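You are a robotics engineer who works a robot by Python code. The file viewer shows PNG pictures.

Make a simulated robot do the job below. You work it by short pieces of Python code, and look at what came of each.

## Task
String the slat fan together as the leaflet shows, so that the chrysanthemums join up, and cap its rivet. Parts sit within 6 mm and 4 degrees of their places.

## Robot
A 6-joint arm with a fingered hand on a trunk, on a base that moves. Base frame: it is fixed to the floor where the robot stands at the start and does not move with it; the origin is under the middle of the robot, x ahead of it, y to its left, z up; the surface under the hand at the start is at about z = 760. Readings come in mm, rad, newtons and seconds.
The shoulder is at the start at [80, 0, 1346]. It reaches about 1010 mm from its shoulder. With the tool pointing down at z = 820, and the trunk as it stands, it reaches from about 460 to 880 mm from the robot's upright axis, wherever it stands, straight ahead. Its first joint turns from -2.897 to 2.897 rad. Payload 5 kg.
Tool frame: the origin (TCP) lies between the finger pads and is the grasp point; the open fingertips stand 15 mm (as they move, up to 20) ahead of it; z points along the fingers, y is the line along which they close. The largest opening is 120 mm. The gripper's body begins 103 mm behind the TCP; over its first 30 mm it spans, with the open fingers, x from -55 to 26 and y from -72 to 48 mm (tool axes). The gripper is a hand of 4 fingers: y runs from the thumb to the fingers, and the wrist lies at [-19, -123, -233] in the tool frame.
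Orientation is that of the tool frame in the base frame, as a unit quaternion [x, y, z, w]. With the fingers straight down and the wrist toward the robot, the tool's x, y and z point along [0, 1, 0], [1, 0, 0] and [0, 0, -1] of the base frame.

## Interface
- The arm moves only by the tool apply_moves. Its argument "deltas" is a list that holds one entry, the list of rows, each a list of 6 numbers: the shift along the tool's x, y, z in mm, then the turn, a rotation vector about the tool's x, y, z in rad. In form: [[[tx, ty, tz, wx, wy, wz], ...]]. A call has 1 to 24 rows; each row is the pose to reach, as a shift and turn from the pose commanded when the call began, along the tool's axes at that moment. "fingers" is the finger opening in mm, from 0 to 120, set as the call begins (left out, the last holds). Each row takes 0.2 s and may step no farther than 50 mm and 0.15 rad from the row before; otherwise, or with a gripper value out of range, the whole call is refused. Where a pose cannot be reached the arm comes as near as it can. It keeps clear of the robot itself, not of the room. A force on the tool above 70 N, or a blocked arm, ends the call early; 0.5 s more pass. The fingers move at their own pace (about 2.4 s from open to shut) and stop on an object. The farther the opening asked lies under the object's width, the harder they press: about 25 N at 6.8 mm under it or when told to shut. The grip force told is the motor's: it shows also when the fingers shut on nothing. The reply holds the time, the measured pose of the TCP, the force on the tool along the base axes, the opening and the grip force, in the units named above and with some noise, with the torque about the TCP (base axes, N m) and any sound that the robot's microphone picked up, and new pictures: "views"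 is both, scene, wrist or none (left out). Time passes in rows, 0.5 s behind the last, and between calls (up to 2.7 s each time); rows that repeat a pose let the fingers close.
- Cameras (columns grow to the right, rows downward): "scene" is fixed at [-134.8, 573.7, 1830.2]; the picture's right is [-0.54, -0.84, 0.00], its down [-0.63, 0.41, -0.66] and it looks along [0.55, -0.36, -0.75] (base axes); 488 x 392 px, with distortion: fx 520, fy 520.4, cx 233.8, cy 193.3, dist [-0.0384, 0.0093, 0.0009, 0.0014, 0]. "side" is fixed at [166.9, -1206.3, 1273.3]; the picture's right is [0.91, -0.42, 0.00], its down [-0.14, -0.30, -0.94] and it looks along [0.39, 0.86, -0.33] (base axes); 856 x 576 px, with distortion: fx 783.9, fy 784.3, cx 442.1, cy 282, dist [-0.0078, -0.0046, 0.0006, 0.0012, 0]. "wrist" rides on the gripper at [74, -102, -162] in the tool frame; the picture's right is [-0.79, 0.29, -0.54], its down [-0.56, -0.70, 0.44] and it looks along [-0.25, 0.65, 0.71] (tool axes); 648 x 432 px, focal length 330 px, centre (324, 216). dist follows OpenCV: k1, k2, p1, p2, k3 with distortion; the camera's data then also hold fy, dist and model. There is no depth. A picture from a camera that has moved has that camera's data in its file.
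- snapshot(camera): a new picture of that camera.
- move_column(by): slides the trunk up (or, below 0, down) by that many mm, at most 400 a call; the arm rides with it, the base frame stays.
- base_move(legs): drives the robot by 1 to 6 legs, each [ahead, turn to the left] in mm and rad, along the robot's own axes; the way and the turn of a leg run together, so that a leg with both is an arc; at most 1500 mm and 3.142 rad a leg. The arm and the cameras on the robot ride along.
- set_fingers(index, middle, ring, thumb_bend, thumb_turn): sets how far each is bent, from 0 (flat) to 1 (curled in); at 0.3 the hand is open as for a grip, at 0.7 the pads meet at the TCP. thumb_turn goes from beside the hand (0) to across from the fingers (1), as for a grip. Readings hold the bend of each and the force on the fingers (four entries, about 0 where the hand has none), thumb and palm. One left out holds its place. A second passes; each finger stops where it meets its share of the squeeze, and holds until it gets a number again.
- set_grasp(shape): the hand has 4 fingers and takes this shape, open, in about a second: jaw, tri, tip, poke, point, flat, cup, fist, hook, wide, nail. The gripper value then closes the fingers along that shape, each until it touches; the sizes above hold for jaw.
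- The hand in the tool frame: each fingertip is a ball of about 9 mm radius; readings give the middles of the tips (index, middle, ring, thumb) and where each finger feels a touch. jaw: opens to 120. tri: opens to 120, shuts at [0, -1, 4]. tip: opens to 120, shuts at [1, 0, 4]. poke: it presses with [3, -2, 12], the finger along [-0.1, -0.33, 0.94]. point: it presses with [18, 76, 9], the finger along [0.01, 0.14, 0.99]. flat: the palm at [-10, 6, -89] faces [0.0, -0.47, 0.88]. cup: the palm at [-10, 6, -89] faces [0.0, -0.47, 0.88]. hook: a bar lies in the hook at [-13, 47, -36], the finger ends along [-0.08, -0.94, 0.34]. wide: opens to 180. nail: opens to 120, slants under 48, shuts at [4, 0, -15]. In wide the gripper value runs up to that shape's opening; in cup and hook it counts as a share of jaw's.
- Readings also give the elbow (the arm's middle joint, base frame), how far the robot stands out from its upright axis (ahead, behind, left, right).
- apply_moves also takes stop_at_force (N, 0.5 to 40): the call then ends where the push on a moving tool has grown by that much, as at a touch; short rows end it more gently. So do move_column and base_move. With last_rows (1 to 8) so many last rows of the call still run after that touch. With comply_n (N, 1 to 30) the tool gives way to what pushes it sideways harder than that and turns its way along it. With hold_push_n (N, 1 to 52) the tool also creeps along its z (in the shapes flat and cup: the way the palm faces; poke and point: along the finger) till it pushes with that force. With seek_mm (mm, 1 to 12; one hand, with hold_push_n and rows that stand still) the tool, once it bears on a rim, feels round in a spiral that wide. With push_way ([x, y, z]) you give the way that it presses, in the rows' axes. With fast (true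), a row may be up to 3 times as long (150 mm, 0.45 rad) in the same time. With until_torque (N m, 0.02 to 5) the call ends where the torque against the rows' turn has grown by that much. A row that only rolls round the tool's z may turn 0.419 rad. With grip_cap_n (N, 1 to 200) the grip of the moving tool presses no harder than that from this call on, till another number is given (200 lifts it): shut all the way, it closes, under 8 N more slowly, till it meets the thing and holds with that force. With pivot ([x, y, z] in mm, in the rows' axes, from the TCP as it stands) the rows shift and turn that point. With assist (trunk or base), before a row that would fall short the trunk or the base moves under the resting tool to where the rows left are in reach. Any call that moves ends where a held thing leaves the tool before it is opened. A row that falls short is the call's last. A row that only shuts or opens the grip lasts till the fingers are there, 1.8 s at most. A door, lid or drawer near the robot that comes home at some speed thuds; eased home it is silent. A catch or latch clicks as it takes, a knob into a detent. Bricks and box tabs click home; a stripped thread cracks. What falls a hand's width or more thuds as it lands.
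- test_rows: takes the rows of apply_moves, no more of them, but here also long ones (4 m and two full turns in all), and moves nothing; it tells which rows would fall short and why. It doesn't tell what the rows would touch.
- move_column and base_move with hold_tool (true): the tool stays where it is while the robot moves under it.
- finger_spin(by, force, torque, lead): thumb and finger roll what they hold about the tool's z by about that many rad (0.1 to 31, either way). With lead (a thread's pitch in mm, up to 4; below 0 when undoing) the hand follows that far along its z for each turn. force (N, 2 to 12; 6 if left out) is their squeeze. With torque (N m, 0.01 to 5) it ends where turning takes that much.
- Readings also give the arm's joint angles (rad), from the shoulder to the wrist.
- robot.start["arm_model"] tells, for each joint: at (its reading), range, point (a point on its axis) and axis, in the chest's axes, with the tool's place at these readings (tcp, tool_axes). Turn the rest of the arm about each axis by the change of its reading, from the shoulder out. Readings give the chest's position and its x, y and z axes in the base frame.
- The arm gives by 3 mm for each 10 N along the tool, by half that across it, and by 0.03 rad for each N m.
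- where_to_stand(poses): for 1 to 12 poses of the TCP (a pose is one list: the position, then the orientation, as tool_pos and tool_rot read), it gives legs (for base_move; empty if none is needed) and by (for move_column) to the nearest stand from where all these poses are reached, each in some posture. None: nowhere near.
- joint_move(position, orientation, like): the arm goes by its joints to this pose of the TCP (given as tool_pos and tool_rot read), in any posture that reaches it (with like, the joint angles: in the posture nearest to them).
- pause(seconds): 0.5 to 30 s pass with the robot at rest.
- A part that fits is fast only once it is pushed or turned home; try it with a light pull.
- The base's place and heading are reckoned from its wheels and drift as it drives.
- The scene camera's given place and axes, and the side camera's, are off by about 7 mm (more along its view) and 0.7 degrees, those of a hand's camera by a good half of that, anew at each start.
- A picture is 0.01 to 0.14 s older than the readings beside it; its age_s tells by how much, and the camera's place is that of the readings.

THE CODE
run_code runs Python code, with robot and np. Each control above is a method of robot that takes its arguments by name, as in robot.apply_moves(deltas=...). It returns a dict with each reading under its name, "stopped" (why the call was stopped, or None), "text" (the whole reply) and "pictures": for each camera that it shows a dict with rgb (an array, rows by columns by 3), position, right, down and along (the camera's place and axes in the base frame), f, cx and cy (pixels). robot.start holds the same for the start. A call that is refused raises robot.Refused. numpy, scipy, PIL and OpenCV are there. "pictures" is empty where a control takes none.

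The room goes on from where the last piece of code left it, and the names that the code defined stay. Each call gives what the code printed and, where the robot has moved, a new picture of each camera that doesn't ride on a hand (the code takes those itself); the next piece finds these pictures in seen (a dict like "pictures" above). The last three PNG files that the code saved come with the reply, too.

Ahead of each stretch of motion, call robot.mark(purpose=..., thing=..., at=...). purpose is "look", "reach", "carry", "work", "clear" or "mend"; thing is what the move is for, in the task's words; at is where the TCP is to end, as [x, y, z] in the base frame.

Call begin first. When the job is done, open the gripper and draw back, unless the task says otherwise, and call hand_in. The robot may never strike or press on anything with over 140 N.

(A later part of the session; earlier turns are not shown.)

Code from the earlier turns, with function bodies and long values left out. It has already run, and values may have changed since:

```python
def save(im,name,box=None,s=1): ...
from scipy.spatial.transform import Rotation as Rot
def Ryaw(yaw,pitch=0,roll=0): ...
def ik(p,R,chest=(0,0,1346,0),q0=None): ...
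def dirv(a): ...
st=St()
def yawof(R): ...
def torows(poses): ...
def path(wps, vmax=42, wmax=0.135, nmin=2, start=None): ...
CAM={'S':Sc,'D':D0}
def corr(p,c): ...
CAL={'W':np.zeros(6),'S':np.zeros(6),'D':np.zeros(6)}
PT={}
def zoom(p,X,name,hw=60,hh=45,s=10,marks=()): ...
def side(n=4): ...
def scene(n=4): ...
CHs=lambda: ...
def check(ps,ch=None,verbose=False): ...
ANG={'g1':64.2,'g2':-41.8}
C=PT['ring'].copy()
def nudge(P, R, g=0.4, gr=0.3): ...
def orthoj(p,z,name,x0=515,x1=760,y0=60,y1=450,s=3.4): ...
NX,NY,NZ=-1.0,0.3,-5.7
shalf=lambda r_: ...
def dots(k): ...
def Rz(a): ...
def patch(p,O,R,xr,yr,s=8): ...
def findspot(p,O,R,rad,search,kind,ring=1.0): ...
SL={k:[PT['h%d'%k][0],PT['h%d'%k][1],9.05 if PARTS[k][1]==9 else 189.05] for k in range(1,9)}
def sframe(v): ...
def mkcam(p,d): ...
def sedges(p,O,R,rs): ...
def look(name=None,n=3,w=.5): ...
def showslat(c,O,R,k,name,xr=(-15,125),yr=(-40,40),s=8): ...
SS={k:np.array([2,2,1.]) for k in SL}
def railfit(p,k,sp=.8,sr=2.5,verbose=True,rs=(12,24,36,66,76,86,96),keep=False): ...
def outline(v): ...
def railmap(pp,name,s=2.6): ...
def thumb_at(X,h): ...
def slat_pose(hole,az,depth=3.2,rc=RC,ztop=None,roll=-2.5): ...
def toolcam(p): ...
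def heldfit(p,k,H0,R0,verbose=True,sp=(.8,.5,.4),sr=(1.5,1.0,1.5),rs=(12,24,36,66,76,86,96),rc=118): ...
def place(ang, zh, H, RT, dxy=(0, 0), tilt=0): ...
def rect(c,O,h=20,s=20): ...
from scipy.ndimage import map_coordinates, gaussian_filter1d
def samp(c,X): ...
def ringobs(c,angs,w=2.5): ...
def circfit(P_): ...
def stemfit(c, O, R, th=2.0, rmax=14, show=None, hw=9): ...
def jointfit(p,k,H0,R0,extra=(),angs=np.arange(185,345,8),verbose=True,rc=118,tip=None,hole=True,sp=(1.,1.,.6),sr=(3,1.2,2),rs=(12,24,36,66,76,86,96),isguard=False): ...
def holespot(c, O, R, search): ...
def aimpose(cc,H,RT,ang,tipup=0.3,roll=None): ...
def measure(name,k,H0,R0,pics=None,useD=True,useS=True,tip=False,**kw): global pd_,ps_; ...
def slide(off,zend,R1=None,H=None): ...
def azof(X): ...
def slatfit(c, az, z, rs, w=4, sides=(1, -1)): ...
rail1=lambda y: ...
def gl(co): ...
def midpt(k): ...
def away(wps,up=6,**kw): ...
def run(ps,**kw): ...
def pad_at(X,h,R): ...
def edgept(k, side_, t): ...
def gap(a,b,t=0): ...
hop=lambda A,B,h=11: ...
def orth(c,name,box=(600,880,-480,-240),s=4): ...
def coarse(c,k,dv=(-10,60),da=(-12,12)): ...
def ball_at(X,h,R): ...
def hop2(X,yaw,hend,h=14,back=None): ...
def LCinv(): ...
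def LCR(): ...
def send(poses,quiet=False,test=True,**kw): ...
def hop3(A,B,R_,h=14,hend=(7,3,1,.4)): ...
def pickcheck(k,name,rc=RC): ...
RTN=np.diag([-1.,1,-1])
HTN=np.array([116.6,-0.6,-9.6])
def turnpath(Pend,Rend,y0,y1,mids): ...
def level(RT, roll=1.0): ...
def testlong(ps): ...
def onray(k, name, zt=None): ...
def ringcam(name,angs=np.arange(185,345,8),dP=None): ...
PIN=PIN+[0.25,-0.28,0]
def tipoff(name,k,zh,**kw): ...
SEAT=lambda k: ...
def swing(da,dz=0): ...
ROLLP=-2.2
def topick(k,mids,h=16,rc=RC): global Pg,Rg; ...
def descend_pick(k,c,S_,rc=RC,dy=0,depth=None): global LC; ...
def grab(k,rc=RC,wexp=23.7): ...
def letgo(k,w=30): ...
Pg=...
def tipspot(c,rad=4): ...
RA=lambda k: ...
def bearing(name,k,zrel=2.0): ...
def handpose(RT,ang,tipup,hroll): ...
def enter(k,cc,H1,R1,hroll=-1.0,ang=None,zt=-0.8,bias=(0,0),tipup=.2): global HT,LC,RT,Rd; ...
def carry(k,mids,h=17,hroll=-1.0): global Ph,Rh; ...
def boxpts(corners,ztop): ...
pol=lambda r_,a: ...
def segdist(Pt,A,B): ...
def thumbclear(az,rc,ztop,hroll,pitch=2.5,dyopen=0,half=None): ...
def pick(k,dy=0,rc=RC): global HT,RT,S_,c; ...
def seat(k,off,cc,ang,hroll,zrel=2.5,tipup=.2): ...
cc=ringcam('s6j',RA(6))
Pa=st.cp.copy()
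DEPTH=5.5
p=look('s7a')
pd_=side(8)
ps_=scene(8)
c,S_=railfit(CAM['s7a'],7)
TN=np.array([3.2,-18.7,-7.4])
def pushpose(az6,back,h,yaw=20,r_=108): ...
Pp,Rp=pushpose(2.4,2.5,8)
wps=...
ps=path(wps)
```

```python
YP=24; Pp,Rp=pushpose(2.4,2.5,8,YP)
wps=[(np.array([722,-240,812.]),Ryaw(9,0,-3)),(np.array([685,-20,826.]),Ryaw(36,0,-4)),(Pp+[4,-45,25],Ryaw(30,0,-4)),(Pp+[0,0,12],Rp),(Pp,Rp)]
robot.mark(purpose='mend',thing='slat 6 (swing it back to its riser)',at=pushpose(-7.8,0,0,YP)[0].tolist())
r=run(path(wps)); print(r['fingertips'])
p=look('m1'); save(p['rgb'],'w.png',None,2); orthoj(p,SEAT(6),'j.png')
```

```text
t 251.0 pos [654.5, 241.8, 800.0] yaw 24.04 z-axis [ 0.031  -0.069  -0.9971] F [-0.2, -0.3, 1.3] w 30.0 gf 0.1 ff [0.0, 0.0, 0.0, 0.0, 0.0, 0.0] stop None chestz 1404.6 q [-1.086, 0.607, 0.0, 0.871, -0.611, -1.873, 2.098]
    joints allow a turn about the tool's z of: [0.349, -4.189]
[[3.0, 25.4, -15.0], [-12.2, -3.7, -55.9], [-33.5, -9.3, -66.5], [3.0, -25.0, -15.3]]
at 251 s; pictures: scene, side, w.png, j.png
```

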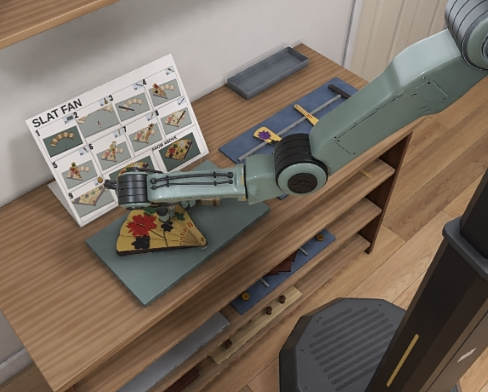

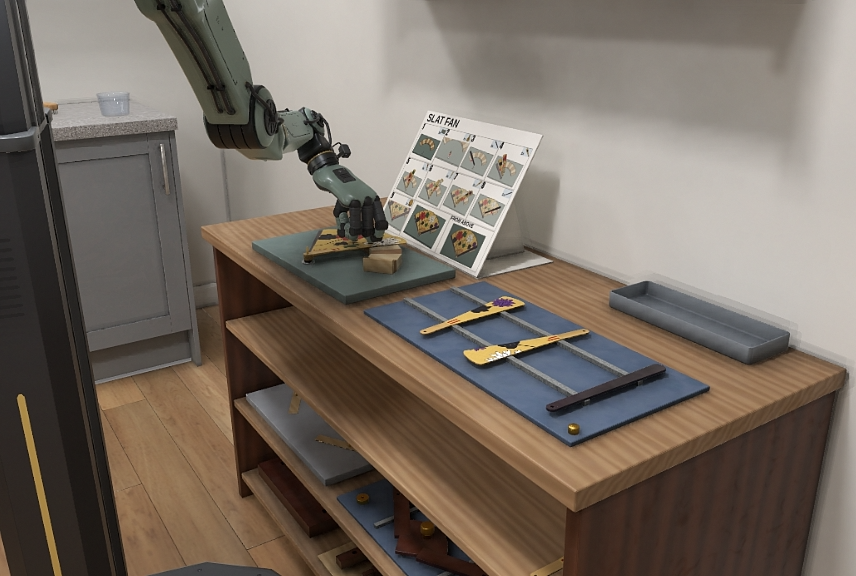

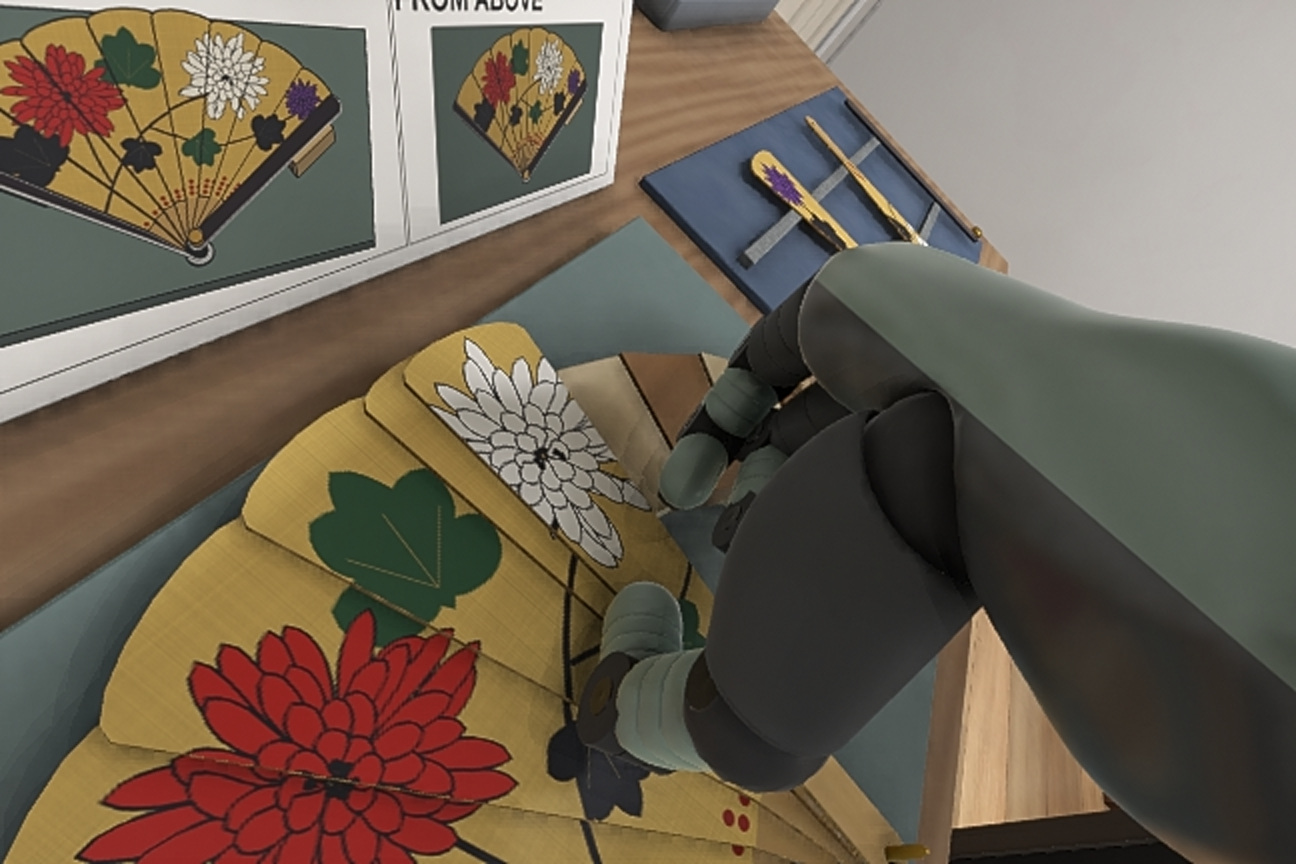

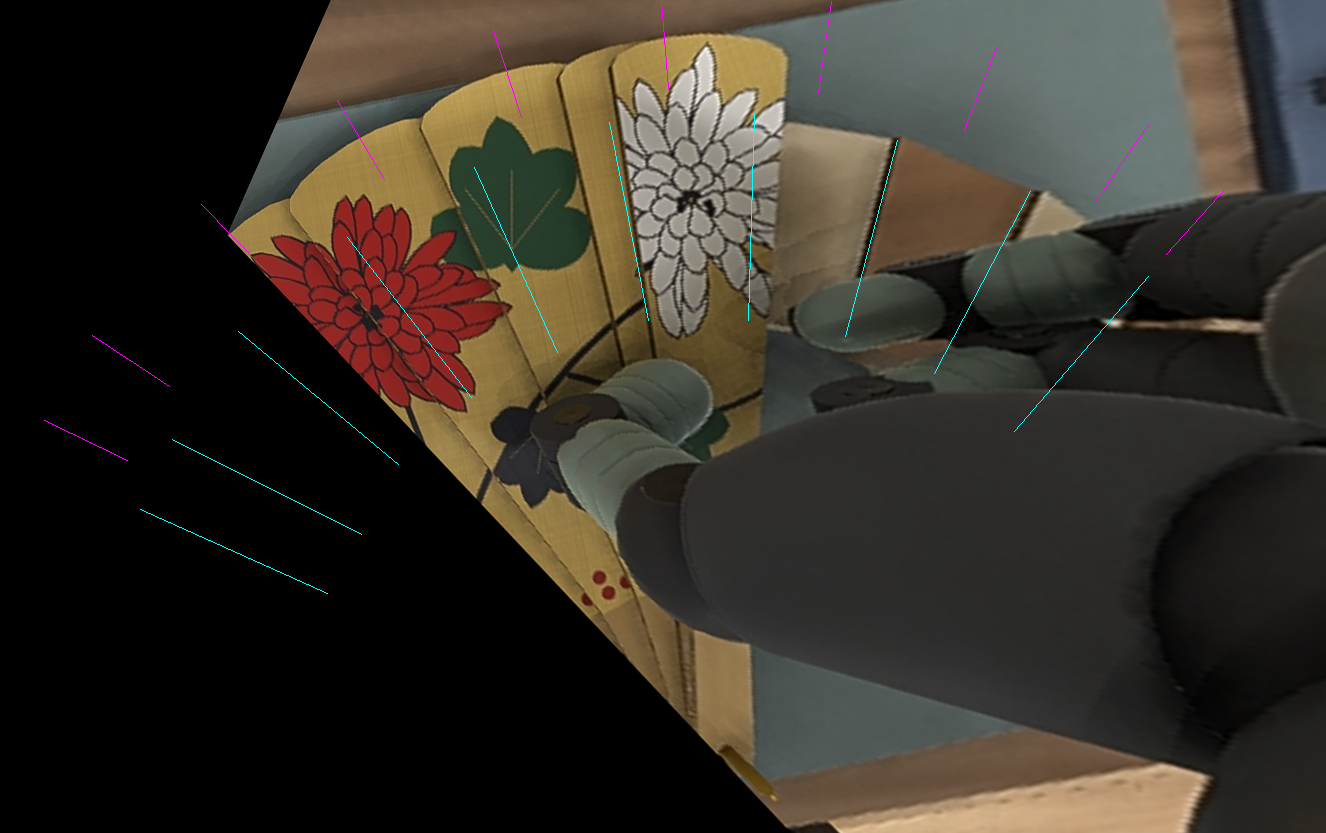

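```python
import inspect
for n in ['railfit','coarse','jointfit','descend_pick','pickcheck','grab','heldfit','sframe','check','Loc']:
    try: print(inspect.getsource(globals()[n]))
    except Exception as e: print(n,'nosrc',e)
p=look('m2'); save(p['rgb'],'w.png',(60,120,420,400),4); orthoj(p,SEAT(6),'o.png')
print(TN,NX,NY,DEPTH,ROLLP,HTN,RTN)
```

```text
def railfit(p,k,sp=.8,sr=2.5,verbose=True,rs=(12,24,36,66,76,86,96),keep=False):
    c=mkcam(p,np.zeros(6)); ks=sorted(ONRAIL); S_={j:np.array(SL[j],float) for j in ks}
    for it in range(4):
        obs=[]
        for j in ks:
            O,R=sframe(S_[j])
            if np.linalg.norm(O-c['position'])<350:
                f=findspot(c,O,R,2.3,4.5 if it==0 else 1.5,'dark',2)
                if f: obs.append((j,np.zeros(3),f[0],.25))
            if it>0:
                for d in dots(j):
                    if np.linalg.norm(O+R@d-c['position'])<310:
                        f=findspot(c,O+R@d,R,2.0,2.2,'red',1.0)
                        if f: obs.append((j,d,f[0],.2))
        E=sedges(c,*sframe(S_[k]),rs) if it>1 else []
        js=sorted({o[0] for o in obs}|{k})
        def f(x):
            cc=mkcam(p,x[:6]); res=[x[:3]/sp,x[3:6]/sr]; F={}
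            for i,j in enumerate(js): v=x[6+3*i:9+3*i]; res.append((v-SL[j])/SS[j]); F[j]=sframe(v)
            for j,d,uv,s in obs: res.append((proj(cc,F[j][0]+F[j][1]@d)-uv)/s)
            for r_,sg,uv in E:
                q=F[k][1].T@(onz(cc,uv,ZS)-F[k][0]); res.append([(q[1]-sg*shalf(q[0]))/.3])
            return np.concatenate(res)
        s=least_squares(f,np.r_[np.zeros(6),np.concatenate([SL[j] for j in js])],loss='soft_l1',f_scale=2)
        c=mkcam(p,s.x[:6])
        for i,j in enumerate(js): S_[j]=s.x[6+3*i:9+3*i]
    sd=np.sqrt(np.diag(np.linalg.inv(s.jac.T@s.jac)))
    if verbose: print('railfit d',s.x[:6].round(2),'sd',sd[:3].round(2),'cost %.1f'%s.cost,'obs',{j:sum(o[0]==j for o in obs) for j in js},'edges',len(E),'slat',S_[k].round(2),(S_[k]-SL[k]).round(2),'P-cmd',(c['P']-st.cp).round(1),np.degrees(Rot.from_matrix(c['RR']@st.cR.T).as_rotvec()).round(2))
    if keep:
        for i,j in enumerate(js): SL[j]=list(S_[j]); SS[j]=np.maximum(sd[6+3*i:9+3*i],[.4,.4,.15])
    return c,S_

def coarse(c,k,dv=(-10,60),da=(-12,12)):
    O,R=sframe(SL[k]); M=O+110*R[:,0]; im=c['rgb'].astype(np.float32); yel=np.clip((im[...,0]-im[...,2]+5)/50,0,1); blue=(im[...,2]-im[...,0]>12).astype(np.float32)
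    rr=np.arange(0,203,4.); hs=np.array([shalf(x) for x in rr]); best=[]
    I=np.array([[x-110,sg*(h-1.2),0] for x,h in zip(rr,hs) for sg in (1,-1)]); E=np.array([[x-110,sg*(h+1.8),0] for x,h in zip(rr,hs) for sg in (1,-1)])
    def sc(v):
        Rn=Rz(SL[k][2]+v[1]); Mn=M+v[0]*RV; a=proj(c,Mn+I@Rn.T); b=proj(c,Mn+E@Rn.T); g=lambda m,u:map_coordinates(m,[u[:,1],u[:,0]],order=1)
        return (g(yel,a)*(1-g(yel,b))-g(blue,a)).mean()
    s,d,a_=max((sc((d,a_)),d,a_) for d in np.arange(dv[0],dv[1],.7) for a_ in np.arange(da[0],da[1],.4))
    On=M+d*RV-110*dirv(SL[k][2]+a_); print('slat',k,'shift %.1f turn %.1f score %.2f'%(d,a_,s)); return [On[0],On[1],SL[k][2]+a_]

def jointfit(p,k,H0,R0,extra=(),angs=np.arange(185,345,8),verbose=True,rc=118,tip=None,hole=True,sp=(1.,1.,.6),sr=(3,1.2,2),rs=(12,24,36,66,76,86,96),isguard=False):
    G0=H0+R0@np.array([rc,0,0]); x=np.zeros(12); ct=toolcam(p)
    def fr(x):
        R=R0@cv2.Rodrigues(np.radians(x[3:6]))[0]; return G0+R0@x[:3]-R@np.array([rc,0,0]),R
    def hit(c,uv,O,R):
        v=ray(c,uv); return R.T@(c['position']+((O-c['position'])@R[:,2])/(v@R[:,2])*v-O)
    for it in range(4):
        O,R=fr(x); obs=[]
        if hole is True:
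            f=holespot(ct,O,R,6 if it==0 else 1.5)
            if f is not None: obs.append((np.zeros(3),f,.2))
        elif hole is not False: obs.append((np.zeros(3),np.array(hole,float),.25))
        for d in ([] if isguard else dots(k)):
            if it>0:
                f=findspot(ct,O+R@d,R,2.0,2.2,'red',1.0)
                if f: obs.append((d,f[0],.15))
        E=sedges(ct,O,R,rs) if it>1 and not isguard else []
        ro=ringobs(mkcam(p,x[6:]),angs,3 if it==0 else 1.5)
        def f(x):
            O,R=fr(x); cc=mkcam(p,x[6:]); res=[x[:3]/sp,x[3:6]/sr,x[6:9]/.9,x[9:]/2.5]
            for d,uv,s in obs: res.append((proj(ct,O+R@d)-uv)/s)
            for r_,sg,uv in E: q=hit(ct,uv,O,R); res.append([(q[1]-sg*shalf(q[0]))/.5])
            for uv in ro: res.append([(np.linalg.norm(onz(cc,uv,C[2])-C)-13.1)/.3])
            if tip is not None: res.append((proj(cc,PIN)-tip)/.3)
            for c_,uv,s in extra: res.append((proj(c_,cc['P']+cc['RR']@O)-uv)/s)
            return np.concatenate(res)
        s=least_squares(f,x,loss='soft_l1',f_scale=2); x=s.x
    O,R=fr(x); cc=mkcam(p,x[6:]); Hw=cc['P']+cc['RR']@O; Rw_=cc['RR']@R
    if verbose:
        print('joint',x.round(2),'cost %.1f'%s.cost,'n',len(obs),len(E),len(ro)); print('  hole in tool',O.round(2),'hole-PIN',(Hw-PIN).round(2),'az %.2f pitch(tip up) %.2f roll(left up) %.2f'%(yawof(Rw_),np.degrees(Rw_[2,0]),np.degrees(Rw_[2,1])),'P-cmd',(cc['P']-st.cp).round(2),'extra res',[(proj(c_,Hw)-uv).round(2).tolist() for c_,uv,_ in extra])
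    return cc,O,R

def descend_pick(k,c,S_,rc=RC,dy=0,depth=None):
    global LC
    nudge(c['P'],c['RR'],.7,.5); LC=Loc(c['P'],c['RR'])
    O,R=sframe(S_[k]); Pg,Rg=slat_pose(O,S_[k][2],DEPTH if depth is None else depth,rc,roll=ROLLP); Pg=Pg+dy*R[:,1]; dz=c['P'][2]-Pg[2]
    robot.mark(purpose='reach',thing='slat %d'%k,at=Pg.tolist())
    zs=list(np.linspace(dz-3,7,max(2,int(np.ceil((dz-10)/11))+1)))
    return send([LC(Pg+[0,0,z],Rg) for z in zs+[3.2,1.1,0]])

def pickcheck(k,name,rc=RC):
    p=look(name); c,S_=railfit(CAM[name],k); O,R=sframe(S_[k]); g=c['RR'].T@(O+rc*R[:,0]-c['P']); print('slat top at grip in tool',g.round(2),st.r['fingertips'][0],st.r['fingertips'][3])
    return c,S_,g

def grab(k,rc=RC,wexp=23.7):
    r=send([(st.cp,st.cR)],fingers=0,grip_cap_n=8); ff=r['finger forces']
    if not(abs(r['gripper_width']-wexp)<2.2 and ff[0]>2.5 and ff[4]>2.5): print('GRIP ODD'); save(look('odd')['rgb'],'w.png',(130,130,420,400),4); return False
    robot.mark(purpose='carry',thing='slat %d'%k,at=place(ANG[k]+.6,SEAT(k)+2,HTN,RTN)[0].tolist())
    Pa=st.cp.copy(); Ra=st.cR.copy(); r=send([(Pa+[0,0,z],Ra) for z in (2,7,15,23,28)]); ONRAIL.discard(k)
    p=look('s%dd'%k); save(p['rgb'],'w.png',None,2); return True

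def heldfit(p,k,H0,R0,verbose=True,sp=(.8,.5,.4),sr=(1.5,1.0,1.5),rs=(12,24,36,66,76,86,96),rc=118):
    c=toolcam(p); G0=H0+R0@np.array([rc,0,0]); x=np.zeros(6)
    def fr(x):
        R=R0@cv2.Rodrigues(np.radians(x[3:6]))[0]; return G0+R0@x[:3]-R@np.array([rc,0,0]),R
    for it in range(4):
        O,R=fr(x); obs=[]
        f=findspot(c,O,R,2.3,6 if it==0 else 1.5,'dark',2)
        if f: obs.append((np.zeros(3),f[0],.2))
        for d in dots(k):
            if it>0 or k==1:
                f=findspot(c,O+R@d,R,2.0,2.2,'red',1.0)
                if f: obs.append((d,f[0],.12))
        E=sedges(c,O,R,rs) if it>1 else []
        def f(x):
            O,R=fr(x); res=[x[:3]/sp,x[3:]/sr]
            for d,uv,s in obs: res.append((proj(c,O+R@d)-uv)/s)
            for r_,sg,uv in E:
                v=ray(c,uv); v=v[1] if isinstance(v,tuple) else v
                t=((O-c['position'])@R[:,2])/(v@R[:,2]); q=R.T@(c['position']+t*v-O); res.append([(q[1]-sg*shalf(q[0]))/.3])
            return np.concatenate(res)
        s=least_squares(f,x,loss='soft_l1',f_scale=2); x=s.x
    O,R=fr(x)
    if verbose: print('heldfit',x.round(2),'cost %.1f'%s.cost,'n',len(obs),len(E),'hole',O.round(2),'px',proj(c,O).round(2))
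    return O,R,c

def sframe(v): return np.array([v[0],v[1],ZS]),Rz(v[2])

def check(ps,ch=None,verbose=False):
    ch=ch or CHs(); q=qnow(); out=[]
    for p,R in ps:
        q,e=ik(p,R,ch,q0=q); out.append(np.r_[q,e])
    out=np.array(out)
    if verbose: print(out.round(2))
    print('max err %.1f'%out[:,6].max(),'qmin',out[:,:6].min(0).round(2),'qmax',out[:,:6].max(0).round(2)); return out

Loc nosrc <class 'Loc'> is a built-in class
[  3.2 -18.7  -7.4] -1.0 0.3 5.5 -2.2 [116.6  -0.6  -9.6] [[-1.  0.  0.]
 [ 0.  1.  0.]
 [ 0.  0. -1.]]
at 251 s; pictures: w.png, o.png
```

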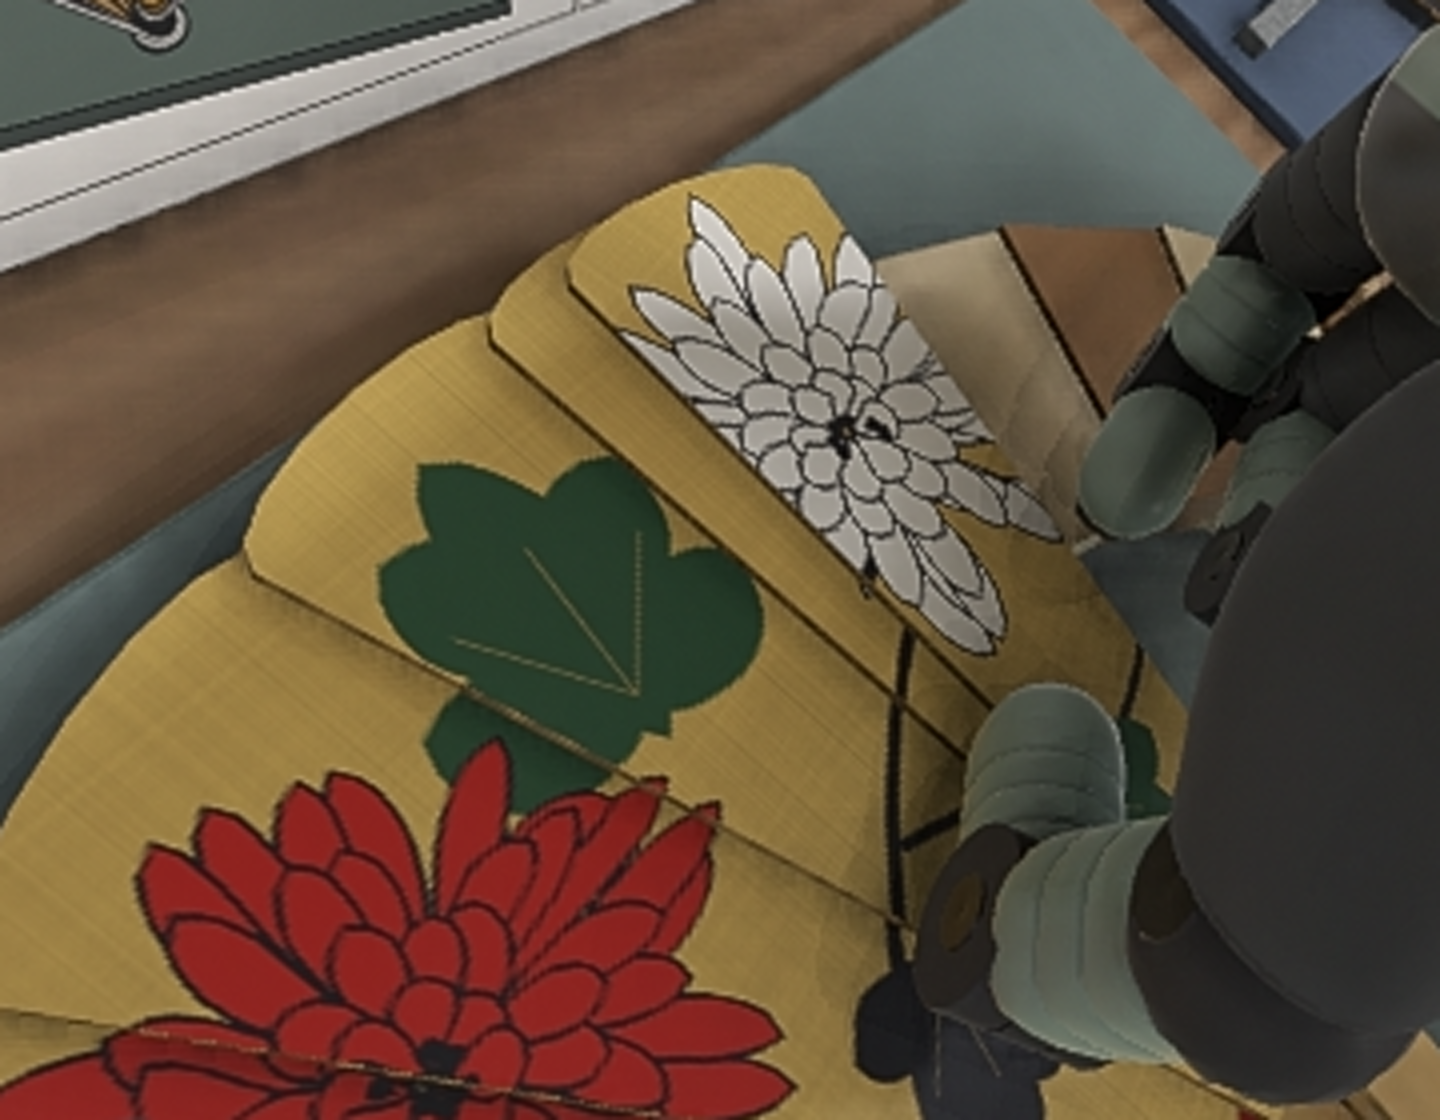

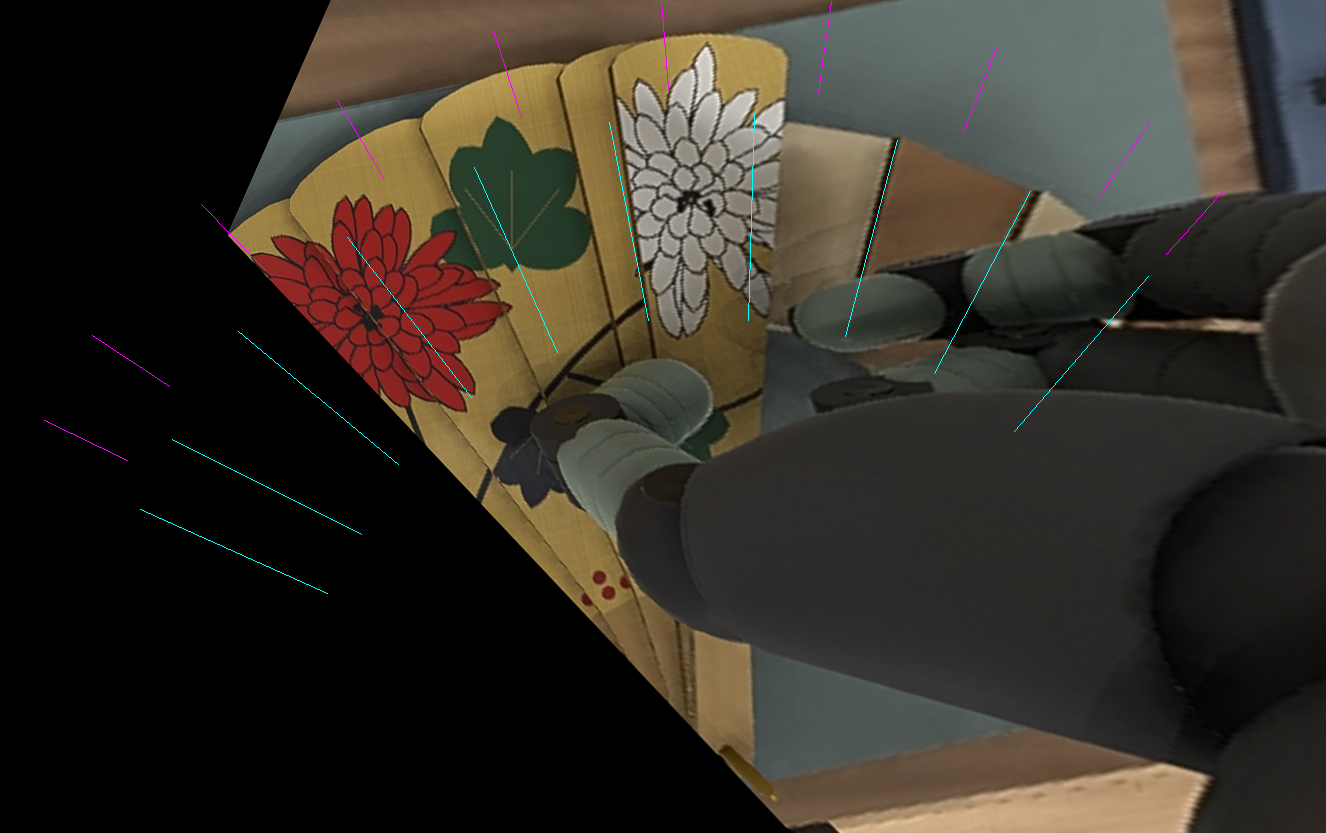

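```python
print(st.r['fingertips'], st.r['joint angles'], st.r['finger forces'])
FT=np.array(st.r['fingertips'],float)
for az6,yw in ((2.4,24),(-7.8,24),(-7.8,18),(-7.8,13.8)):
    P_,R_=pushpose(az6,0,0,yw)
    print(az6,yw,P_.round(1))
    for nm,t in zip('imrt',FT):
        X=P_+R_@t; print('   ',nm,'r %.1f az %.1f z %.1f'%(np.hypot(*(X-C)[:2]),azof(X),X[2]))
    X=P_+R_@(TN*[1,-1,1]); print('    index nail r %.1f az %.1f z %.1f'%(np.hypot(*(X-C)[:2]),azof(X),X[2]))
    check([(P_,R_)])
print({k:(round(float(np.hypot(*(PT[k]-C)[:2])),1),round(azof(PT[k]),1),round(float(PT[k][2]),1)) for k in PT if k[:2] in('si','so')})
```

```text
[[3.0, 25.4, -15.0], [-12.2, -3.7, -55.9], [-33.5, -9.3, -66.5], [3.0, -25.0, -15.3]] [-1.086, 0.607, 0.0, 0.871, -0.611, -1.873, 2.098] [0.0, 0.0, 0.0, 0.0, 0.0, 0.0]
2.4 24 [656.6 239.4 790.5]
    i r 130.7 az -8.2 z 807.3
    m r 102.6 az 2.4 z 846.0
    r r 80.5 az 0.9 z 856.2
    t r 112.3 az 14.0 z 804.0
    index nail r 127.7 az -5.9 z 799.2
max err 0.0 qmin [-1.08  0.61  0.85 -0.6  -1.85  2.11] qmax [-1.08  0.61  0.85 -0.6  -1.85  2.11]
-7.8 24 [658.3 220.1 790.5]
    i r 136.5 az -16.2 z 807.3
    m r 105.3 az -8.2 z 846.0
    r r 84.2 az -12.3 z 856.2
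    t r 110.9 az 4.1 z 804.0
    index nail r 132.8 az -14.1 z 799.2
max err 0.0 qmin [-1.06  0.55  0.95 -0.62 -1.87  2.06] qmax [-1.06  0.55  0.95 -0.62 -1.87  2.06]
-7.8 18 [656.5 219.2 790.5]
    i r 133.2 az -17.5 z 807.3
    m r 103.7 az -8.0 z 846.0
    r r 81.9 az -10.6 z 856.2
    t r 111.8 az 4.0 z 804.0
    index nail r 129.9 az -15.3 z 799.2
max err 0.0 qmin [-1.05  0.59  0.88 -0.58 -1.9   2.17] qmax [-1.05  0.59  0.88 -0.58 -1.9   2.17]
-7.8 13.8 [655.2 218.7 790.5]
    i r 130.7 az -18.4 z 807.3
    m r 102.6 az -7.8 z 846.0
    r r 80.5 az -9.2 z 856.2
    t r 112.3 az 3.9 z 804.0
    index nail r 127.7 az -16.0 z 799.2
max err 0.0 qmin [-1.04  0.62  0.82 -0.55 -1.91  2.24] qmax [-1.04  0.62  0.82 -0.55 -1.91  2.24]
{'si0': (125.4, np.float64(68.6), 783.2), 'si1': (124.1, np.float64(59.4), 786.9), 'si10': (125.6, np.float64(-46.4), 808.6), 'si11': (126.4, np.float64(-50.0), 808.6), 'si2': (127.4, np.float64(48.9), 787.9), 'si3': (127.3, np.float64(35.7), 790.1), 'si4': (126.6, np.float64(22.8), 793.3), 'si5': (128.0, np.float64(10.0), 793.7), 'si6': (126.4, np.float64(-3.2), 797.5), 'si7': (126.4, np.float64(-16.4), 799.3), 'si8': (126.5, np.float64(-29.2), 801.3), 'si9': (126.4, np.float64(-42.4), 802.6), 'so0': (185.6, np.float64(67.7), 783.2), 'so1': (186.1, np.float64(60.7), 786.9), 'so11': (186.2, np.float64(-47.7), 808.6), 'so2': (188.4, np.float64(49.3), 788.0), 'so3': (186.7, np.float64(36.3), 790.2), 'so4': (186.3, np.float64(23.2), 793.3), 'so5': (187.3, np.float64(10.4), 793.7), 'so6': (186.8, np.float64(-2.7), 797.5), 'so7': (186.2, np.float64(-15.9), 799.3), 'so8': (187.1, np.float64(-28.8), 801.3), 'so9': (186.8, np.float64(-41.9), 802.6)}
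at 251 s; pictures: none, as the robot has not moved
```

```python
def pushpose(az6,back,h,yaw=20,r_=108,roll=-4):
    R=Ryaw(yaw,0,roll); E=PIN+Rz(az6)@np.array([r_,shalf(r_),0]); n=dirv(az6+6.6+90); X=E+n*back; X[2]=SEAT(5)+h
    cs=[TN+[s*4.75,0,0] for s in (1,-1)]; cn=min(cs,key=lambda v:(R@v)@n)
    return X-R@cn,R
P8,R8=pushpose(2.4,2.5,8,24); print('cmd - model',(st.cp-P8).round(2),'vision P - model',(CAM['m2']['P']-P8).round(2) if 'P' in CAM['m2'] else None, (CAM['m1']['P']-P8).round(2) if 'P' in CAM['m1'] else None)
D0=st.cp-P8; Q0=st.cR@R8.T; print(np.degrees(Rot.from_matrix(Q0).as_rotvec()).round(2))
def pp(az6,back,h,yaw,roll=-5.5,r_=108):
    P_,R_=pushpose(az6,back,h,yaw,r_,roll); return P_+D0,Q0@R_
robot.mark(purpose='mend',thing='slat 6',at=pp(-7.8,0,0,14)[0].tolist())
r=send([pp(2.4,2.5,5.5,24,-4.6),pp(2.4,2.5,2.5,24,-5.2),pp(2.4,2.5,1.0,24),pp(2.4,2.5,.3,24)])
p=look('m3'); save(p['rgb'],'w.png',(160,200,420,400),5); print(r['fingertips'])
```

```text
cmd - model [0. 0. 0.] vision P - model [-1.2   0.25  0.34] [-1.2   0.25  0.34]
[-0.  0.  0.]
t 252.1 pos [654.4, 241.7, 791.8] yaw 24.02 z-axis [ 0.0332 -0.0889 -0.9955] F [-1.3, 0.3, 1.6] w 30.1 gf 0.1 ff [0.0, 0.0, 0.1, 0.0, 0.6, 0.0] stop None chestz 1404.6 q [-1.091, 0.634, 0.0, 0.791, -0.616, -1.845, 2.126]
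    touch: [-, -, -, [-1.2, -22.8, -6.9]]
    joints allow a turn about the tool's z of: [0.349, -4.014]
[[4.4, 24.7, -15.2], [-12.2, -3.7, -55.9], [-33.5, -9.3, -66.5], [3.0, -25.0, -15.3]]
at 252 s; pictures: scene, side, w.png
```

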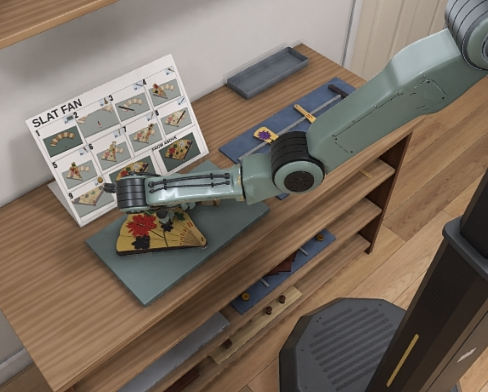

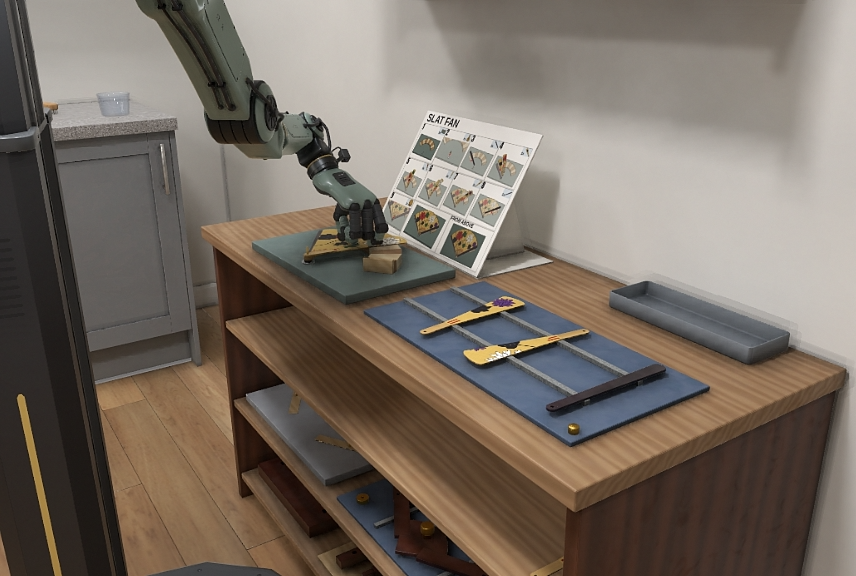

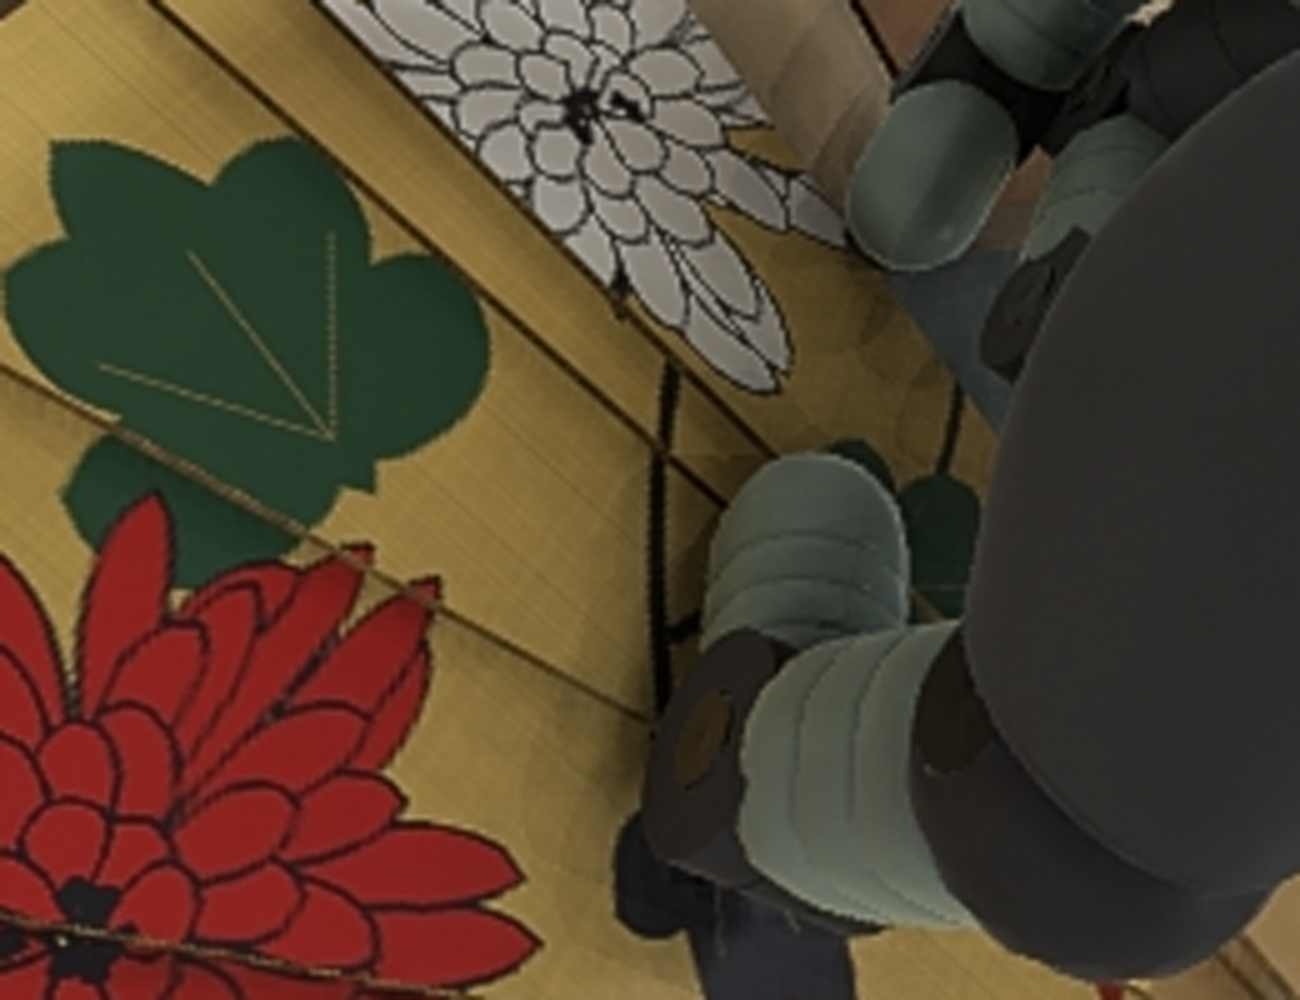

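```python
ps=[pp(2.4,1.2,.3,24)]+[pp(a,0,.35,24+(a-2.4)) for a in (1.8,.2,-1.6,-3.4,-5.1,-6.5,-7.3,-7.5)]
r=send(ps)
p=look('m4'); save(p['rgb'],'w.png',(60,120,420,400),4); orthoj(p,SEAT(6),'o.png')
```

```text
t 254.3 pos [654.7, 220.0, 791.4] yaw 13.92 z-axis [ 0.0238 -0.0957 -0.9951] F [0.1, 0.3, 2.6] w 30.5 gf 0.1 ff [0.0, 0.0, 0.0, 0.1, 1.8, 0.1] stop None chestz 1404.6 q [-1.051, 0.648, 0.0, 0.764, -0.56, -1.911, 2.251]
    touch: [-, -, -, [1.6, -26.0, -7.1]]
    joints allow a turn about the tool's z of: [0.349, -4.363]
at 254 s; pictures: scene, side, w.png, o.png
```

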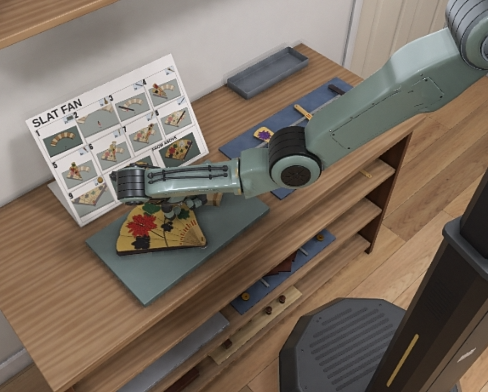

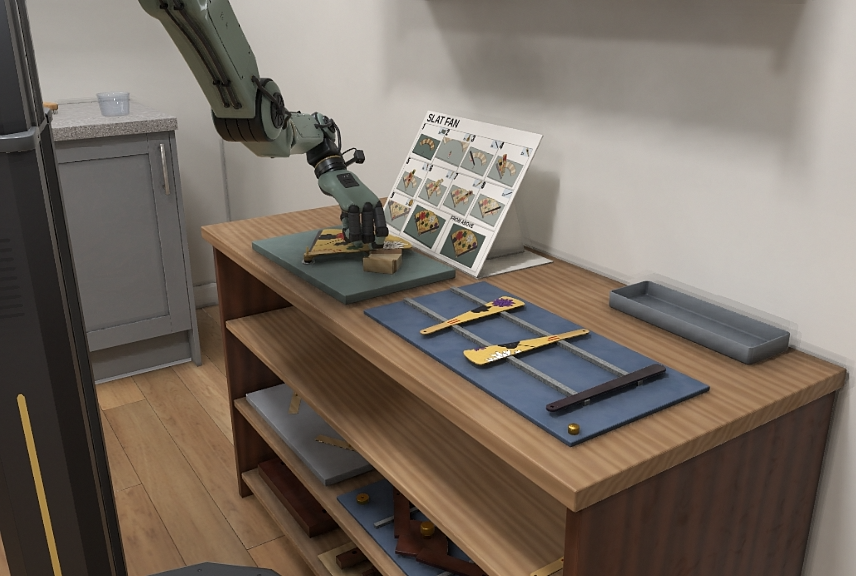

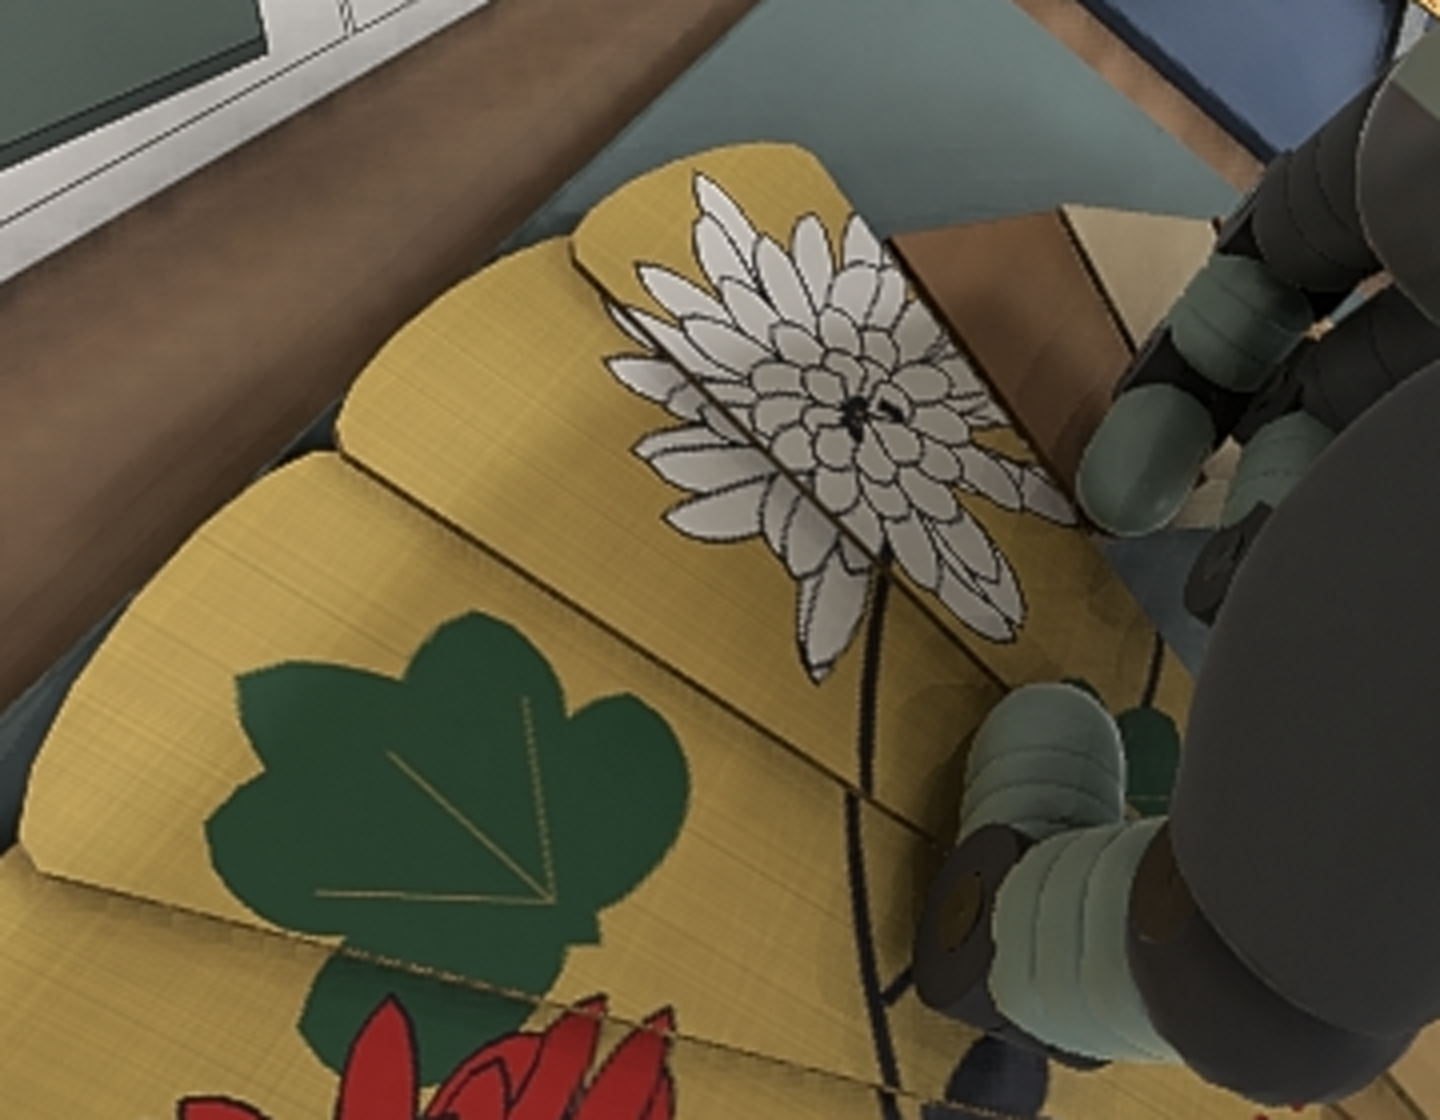

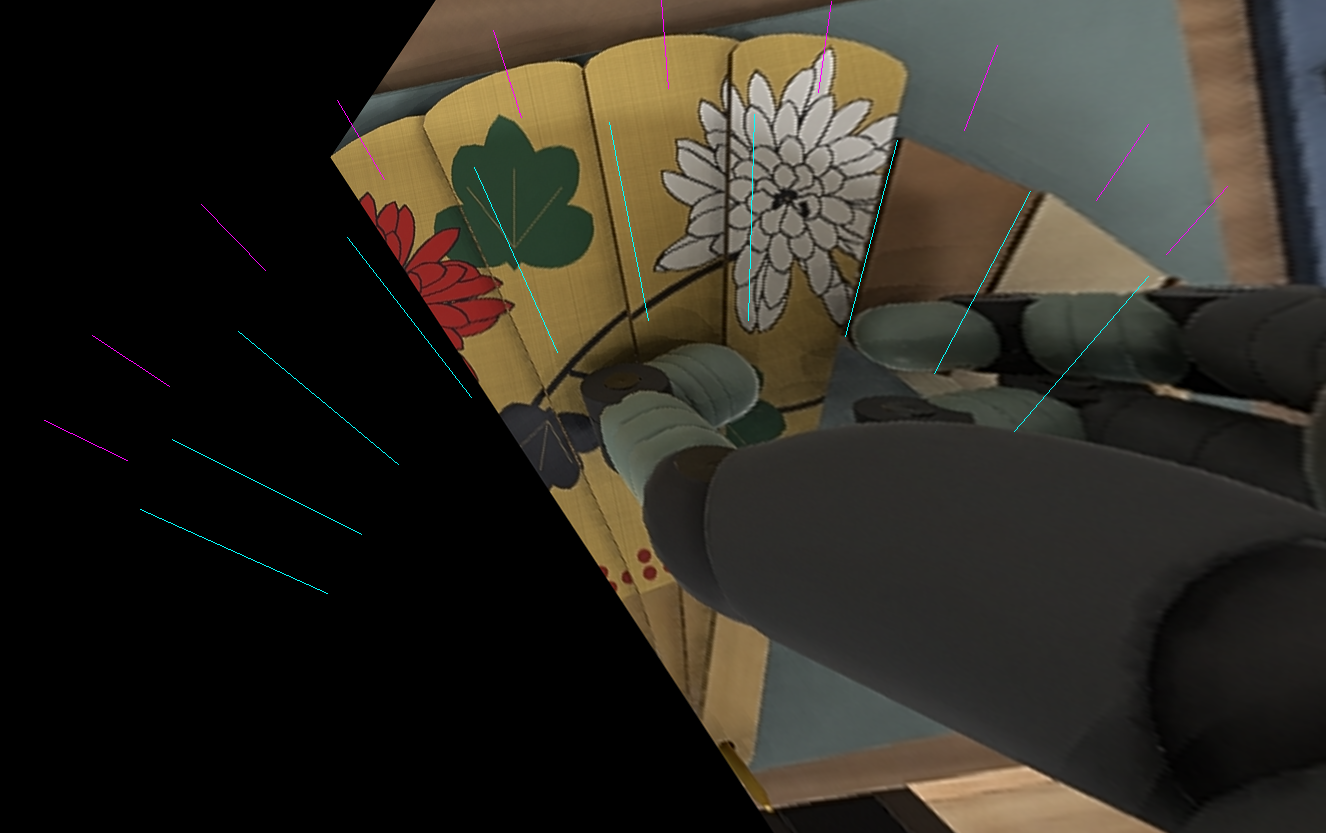

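```python
p=corr(CAM['m4'],CAL['W'])
def edgeaz(c,k,az,sg,rs=(135,150,165,180,195),w=5):
    # azimuth of a seated slat from the dark line along one of its edges
    out=[]
    for r_ in rs:
        yy=np.arange(-w,w,.1); X=np.r_[PIN[:2],SEAT(k)-.5]+np.array([[Rz(az)@np.array([r_+dr,sg*shalf(r_+dr)+y,0]) for y in yy] for dr in (-4,-2,0,2,4)])
        s=gaussian_filter1d(samp(c,X).mean(0).sum(1),2); out.append(round(az+np.degrees(yy[np.argmin(s)]/r_),2))
    return out
for k in (4,5,6): print(k,ANG[k],edgeaz(p,k,ANG[k]+.6,1))
print(slatfit(p,-7.5,SEAT(6),(192,196),sides=(-1,)))
print(ANG)
s0=pp(-7.5,1.8,1.5,14.1); s1=pp(-7.5,2.5,9,14.1)
O,R=sframe(SL[7]); Pg,Rg=slat_pose(O,SL[7][2],DEPTH,109,roll=ROLLP); print(Pg,yawof(Rg))
wps=[(s1[0]+[4,-8,28],Ryaw(14,0,-4.5)),(np.array([700,-30,848.]),Ryaw(10,0,-3)),(Pg+[-2,22,40],Ryaw(4,0,-2.2)),(Pg+[0,0,14],Rg)]
ps=[s0,s1]+path(wps,start=s1,vmax=46,wmax=.143); print(len(ps)); o=check(ps,verbose=True); print(robot.test_rows(deltas=[torows(ps[:24])])['text'])
```

```text
4 17.799999999999997 [np.float64(18.44), np.float64(19.62), np.float64(18.64), np.float64(17.83), np.float64(18.4)]
5 4.799999999999997 [np.float64(4.21), np.float64(4.22), np.float64(4.18), np.float64(4.19), np.float64(4.2)]
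6 -8.200000000000003 [np.float64(-7.77), np.float64(-7.75), np.float64(-7.77), np.float64(-7.76), np.float64(-7.78)]
{-1: [-1.5, -1.6]}
{'g1': 64.2, 'g2': -41.8, 1: 56.8, 2: 43.8, 3: 30.799999999999997, 4: 17.799999999999997, 5: 4.799999999999997, 6: -8.200000000000003, 7: -21.200000000000003, 8: -34.2}
[ 733.70545759 -281.53217919  766.59305358] 3.232658017870407
16
[[-1.05  0.65  0.77 -0.56 -1.91  2.25  0.  ]
 [-1.05  0.64  0.81 -0.57 -1.94  2.23  0.  ]
 [-1.04  0.61  0.91 -0.58 -1.99  2.18  0.  ]
 [-1.    0.55  1.06 -0.61 -2.01  2.1  12.58]
 [-0.94  0.44  1.25 -0.65 -2.01  2.   20.49]
 [-0.87  0.35  1.4  -0.68 -2.01  1.91 21.76]
 [-0.8   0.28  1.51 -0.7  -2.01  1.83 19.08]
 [-0.72  0.24  1.59 -0.72 -2.01  1.76 13.66]
 [-0.64  0.21  1.64 -0.73 -2.01  1.68  6.21]
 [-0.54  0.19  1.67 -0.73 -2.    1.62  0.  ]
 [-0.45  0.17  1.69 -0.73 -1.94  1.56  0.  ]
 [-0.35  0.15  1.7  -0.72 -1.88  1.51  0.  ]
 [-0.25  0.14  1.68 -0.71 -1.81  1.47  0.  ]
 [-0.15  0.15  1.64 -0.7  -1.73  1.43  0.  ]
 [-0.08  0.15  1.58 -0.69 -1.66  1.43  0.  ]
 [-0.06  0.16  1.53 -0.68 -1.62  1.45  0.  ]]
max err 21.8 qmin [-1.05  0.14  0.77 -0.73 -2.01  1.43] qmax [-0.06  0.65  1.7  -0.56 -1.62  2.25]
would fall short: row 4, 5, 6, 7, 8, 9, 10, 11, 12, 13, 14 (row 4: joint 5 at its end (1 is at the shoulder); short by 23.0 mm and 0.017 rad; another posture of the arm reaches the last pose; with assist the robot looks for a place from which the rows are in reach)
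fingertips at the last pose, as now bent (base frame): [[739.0, -306.0, 798.0], [721.0, -276.0, 837.0], [700.0, -272.0, 848.0], [735.0, -256.0, 797.0]]
at 254 s; pictures: scene, side
```

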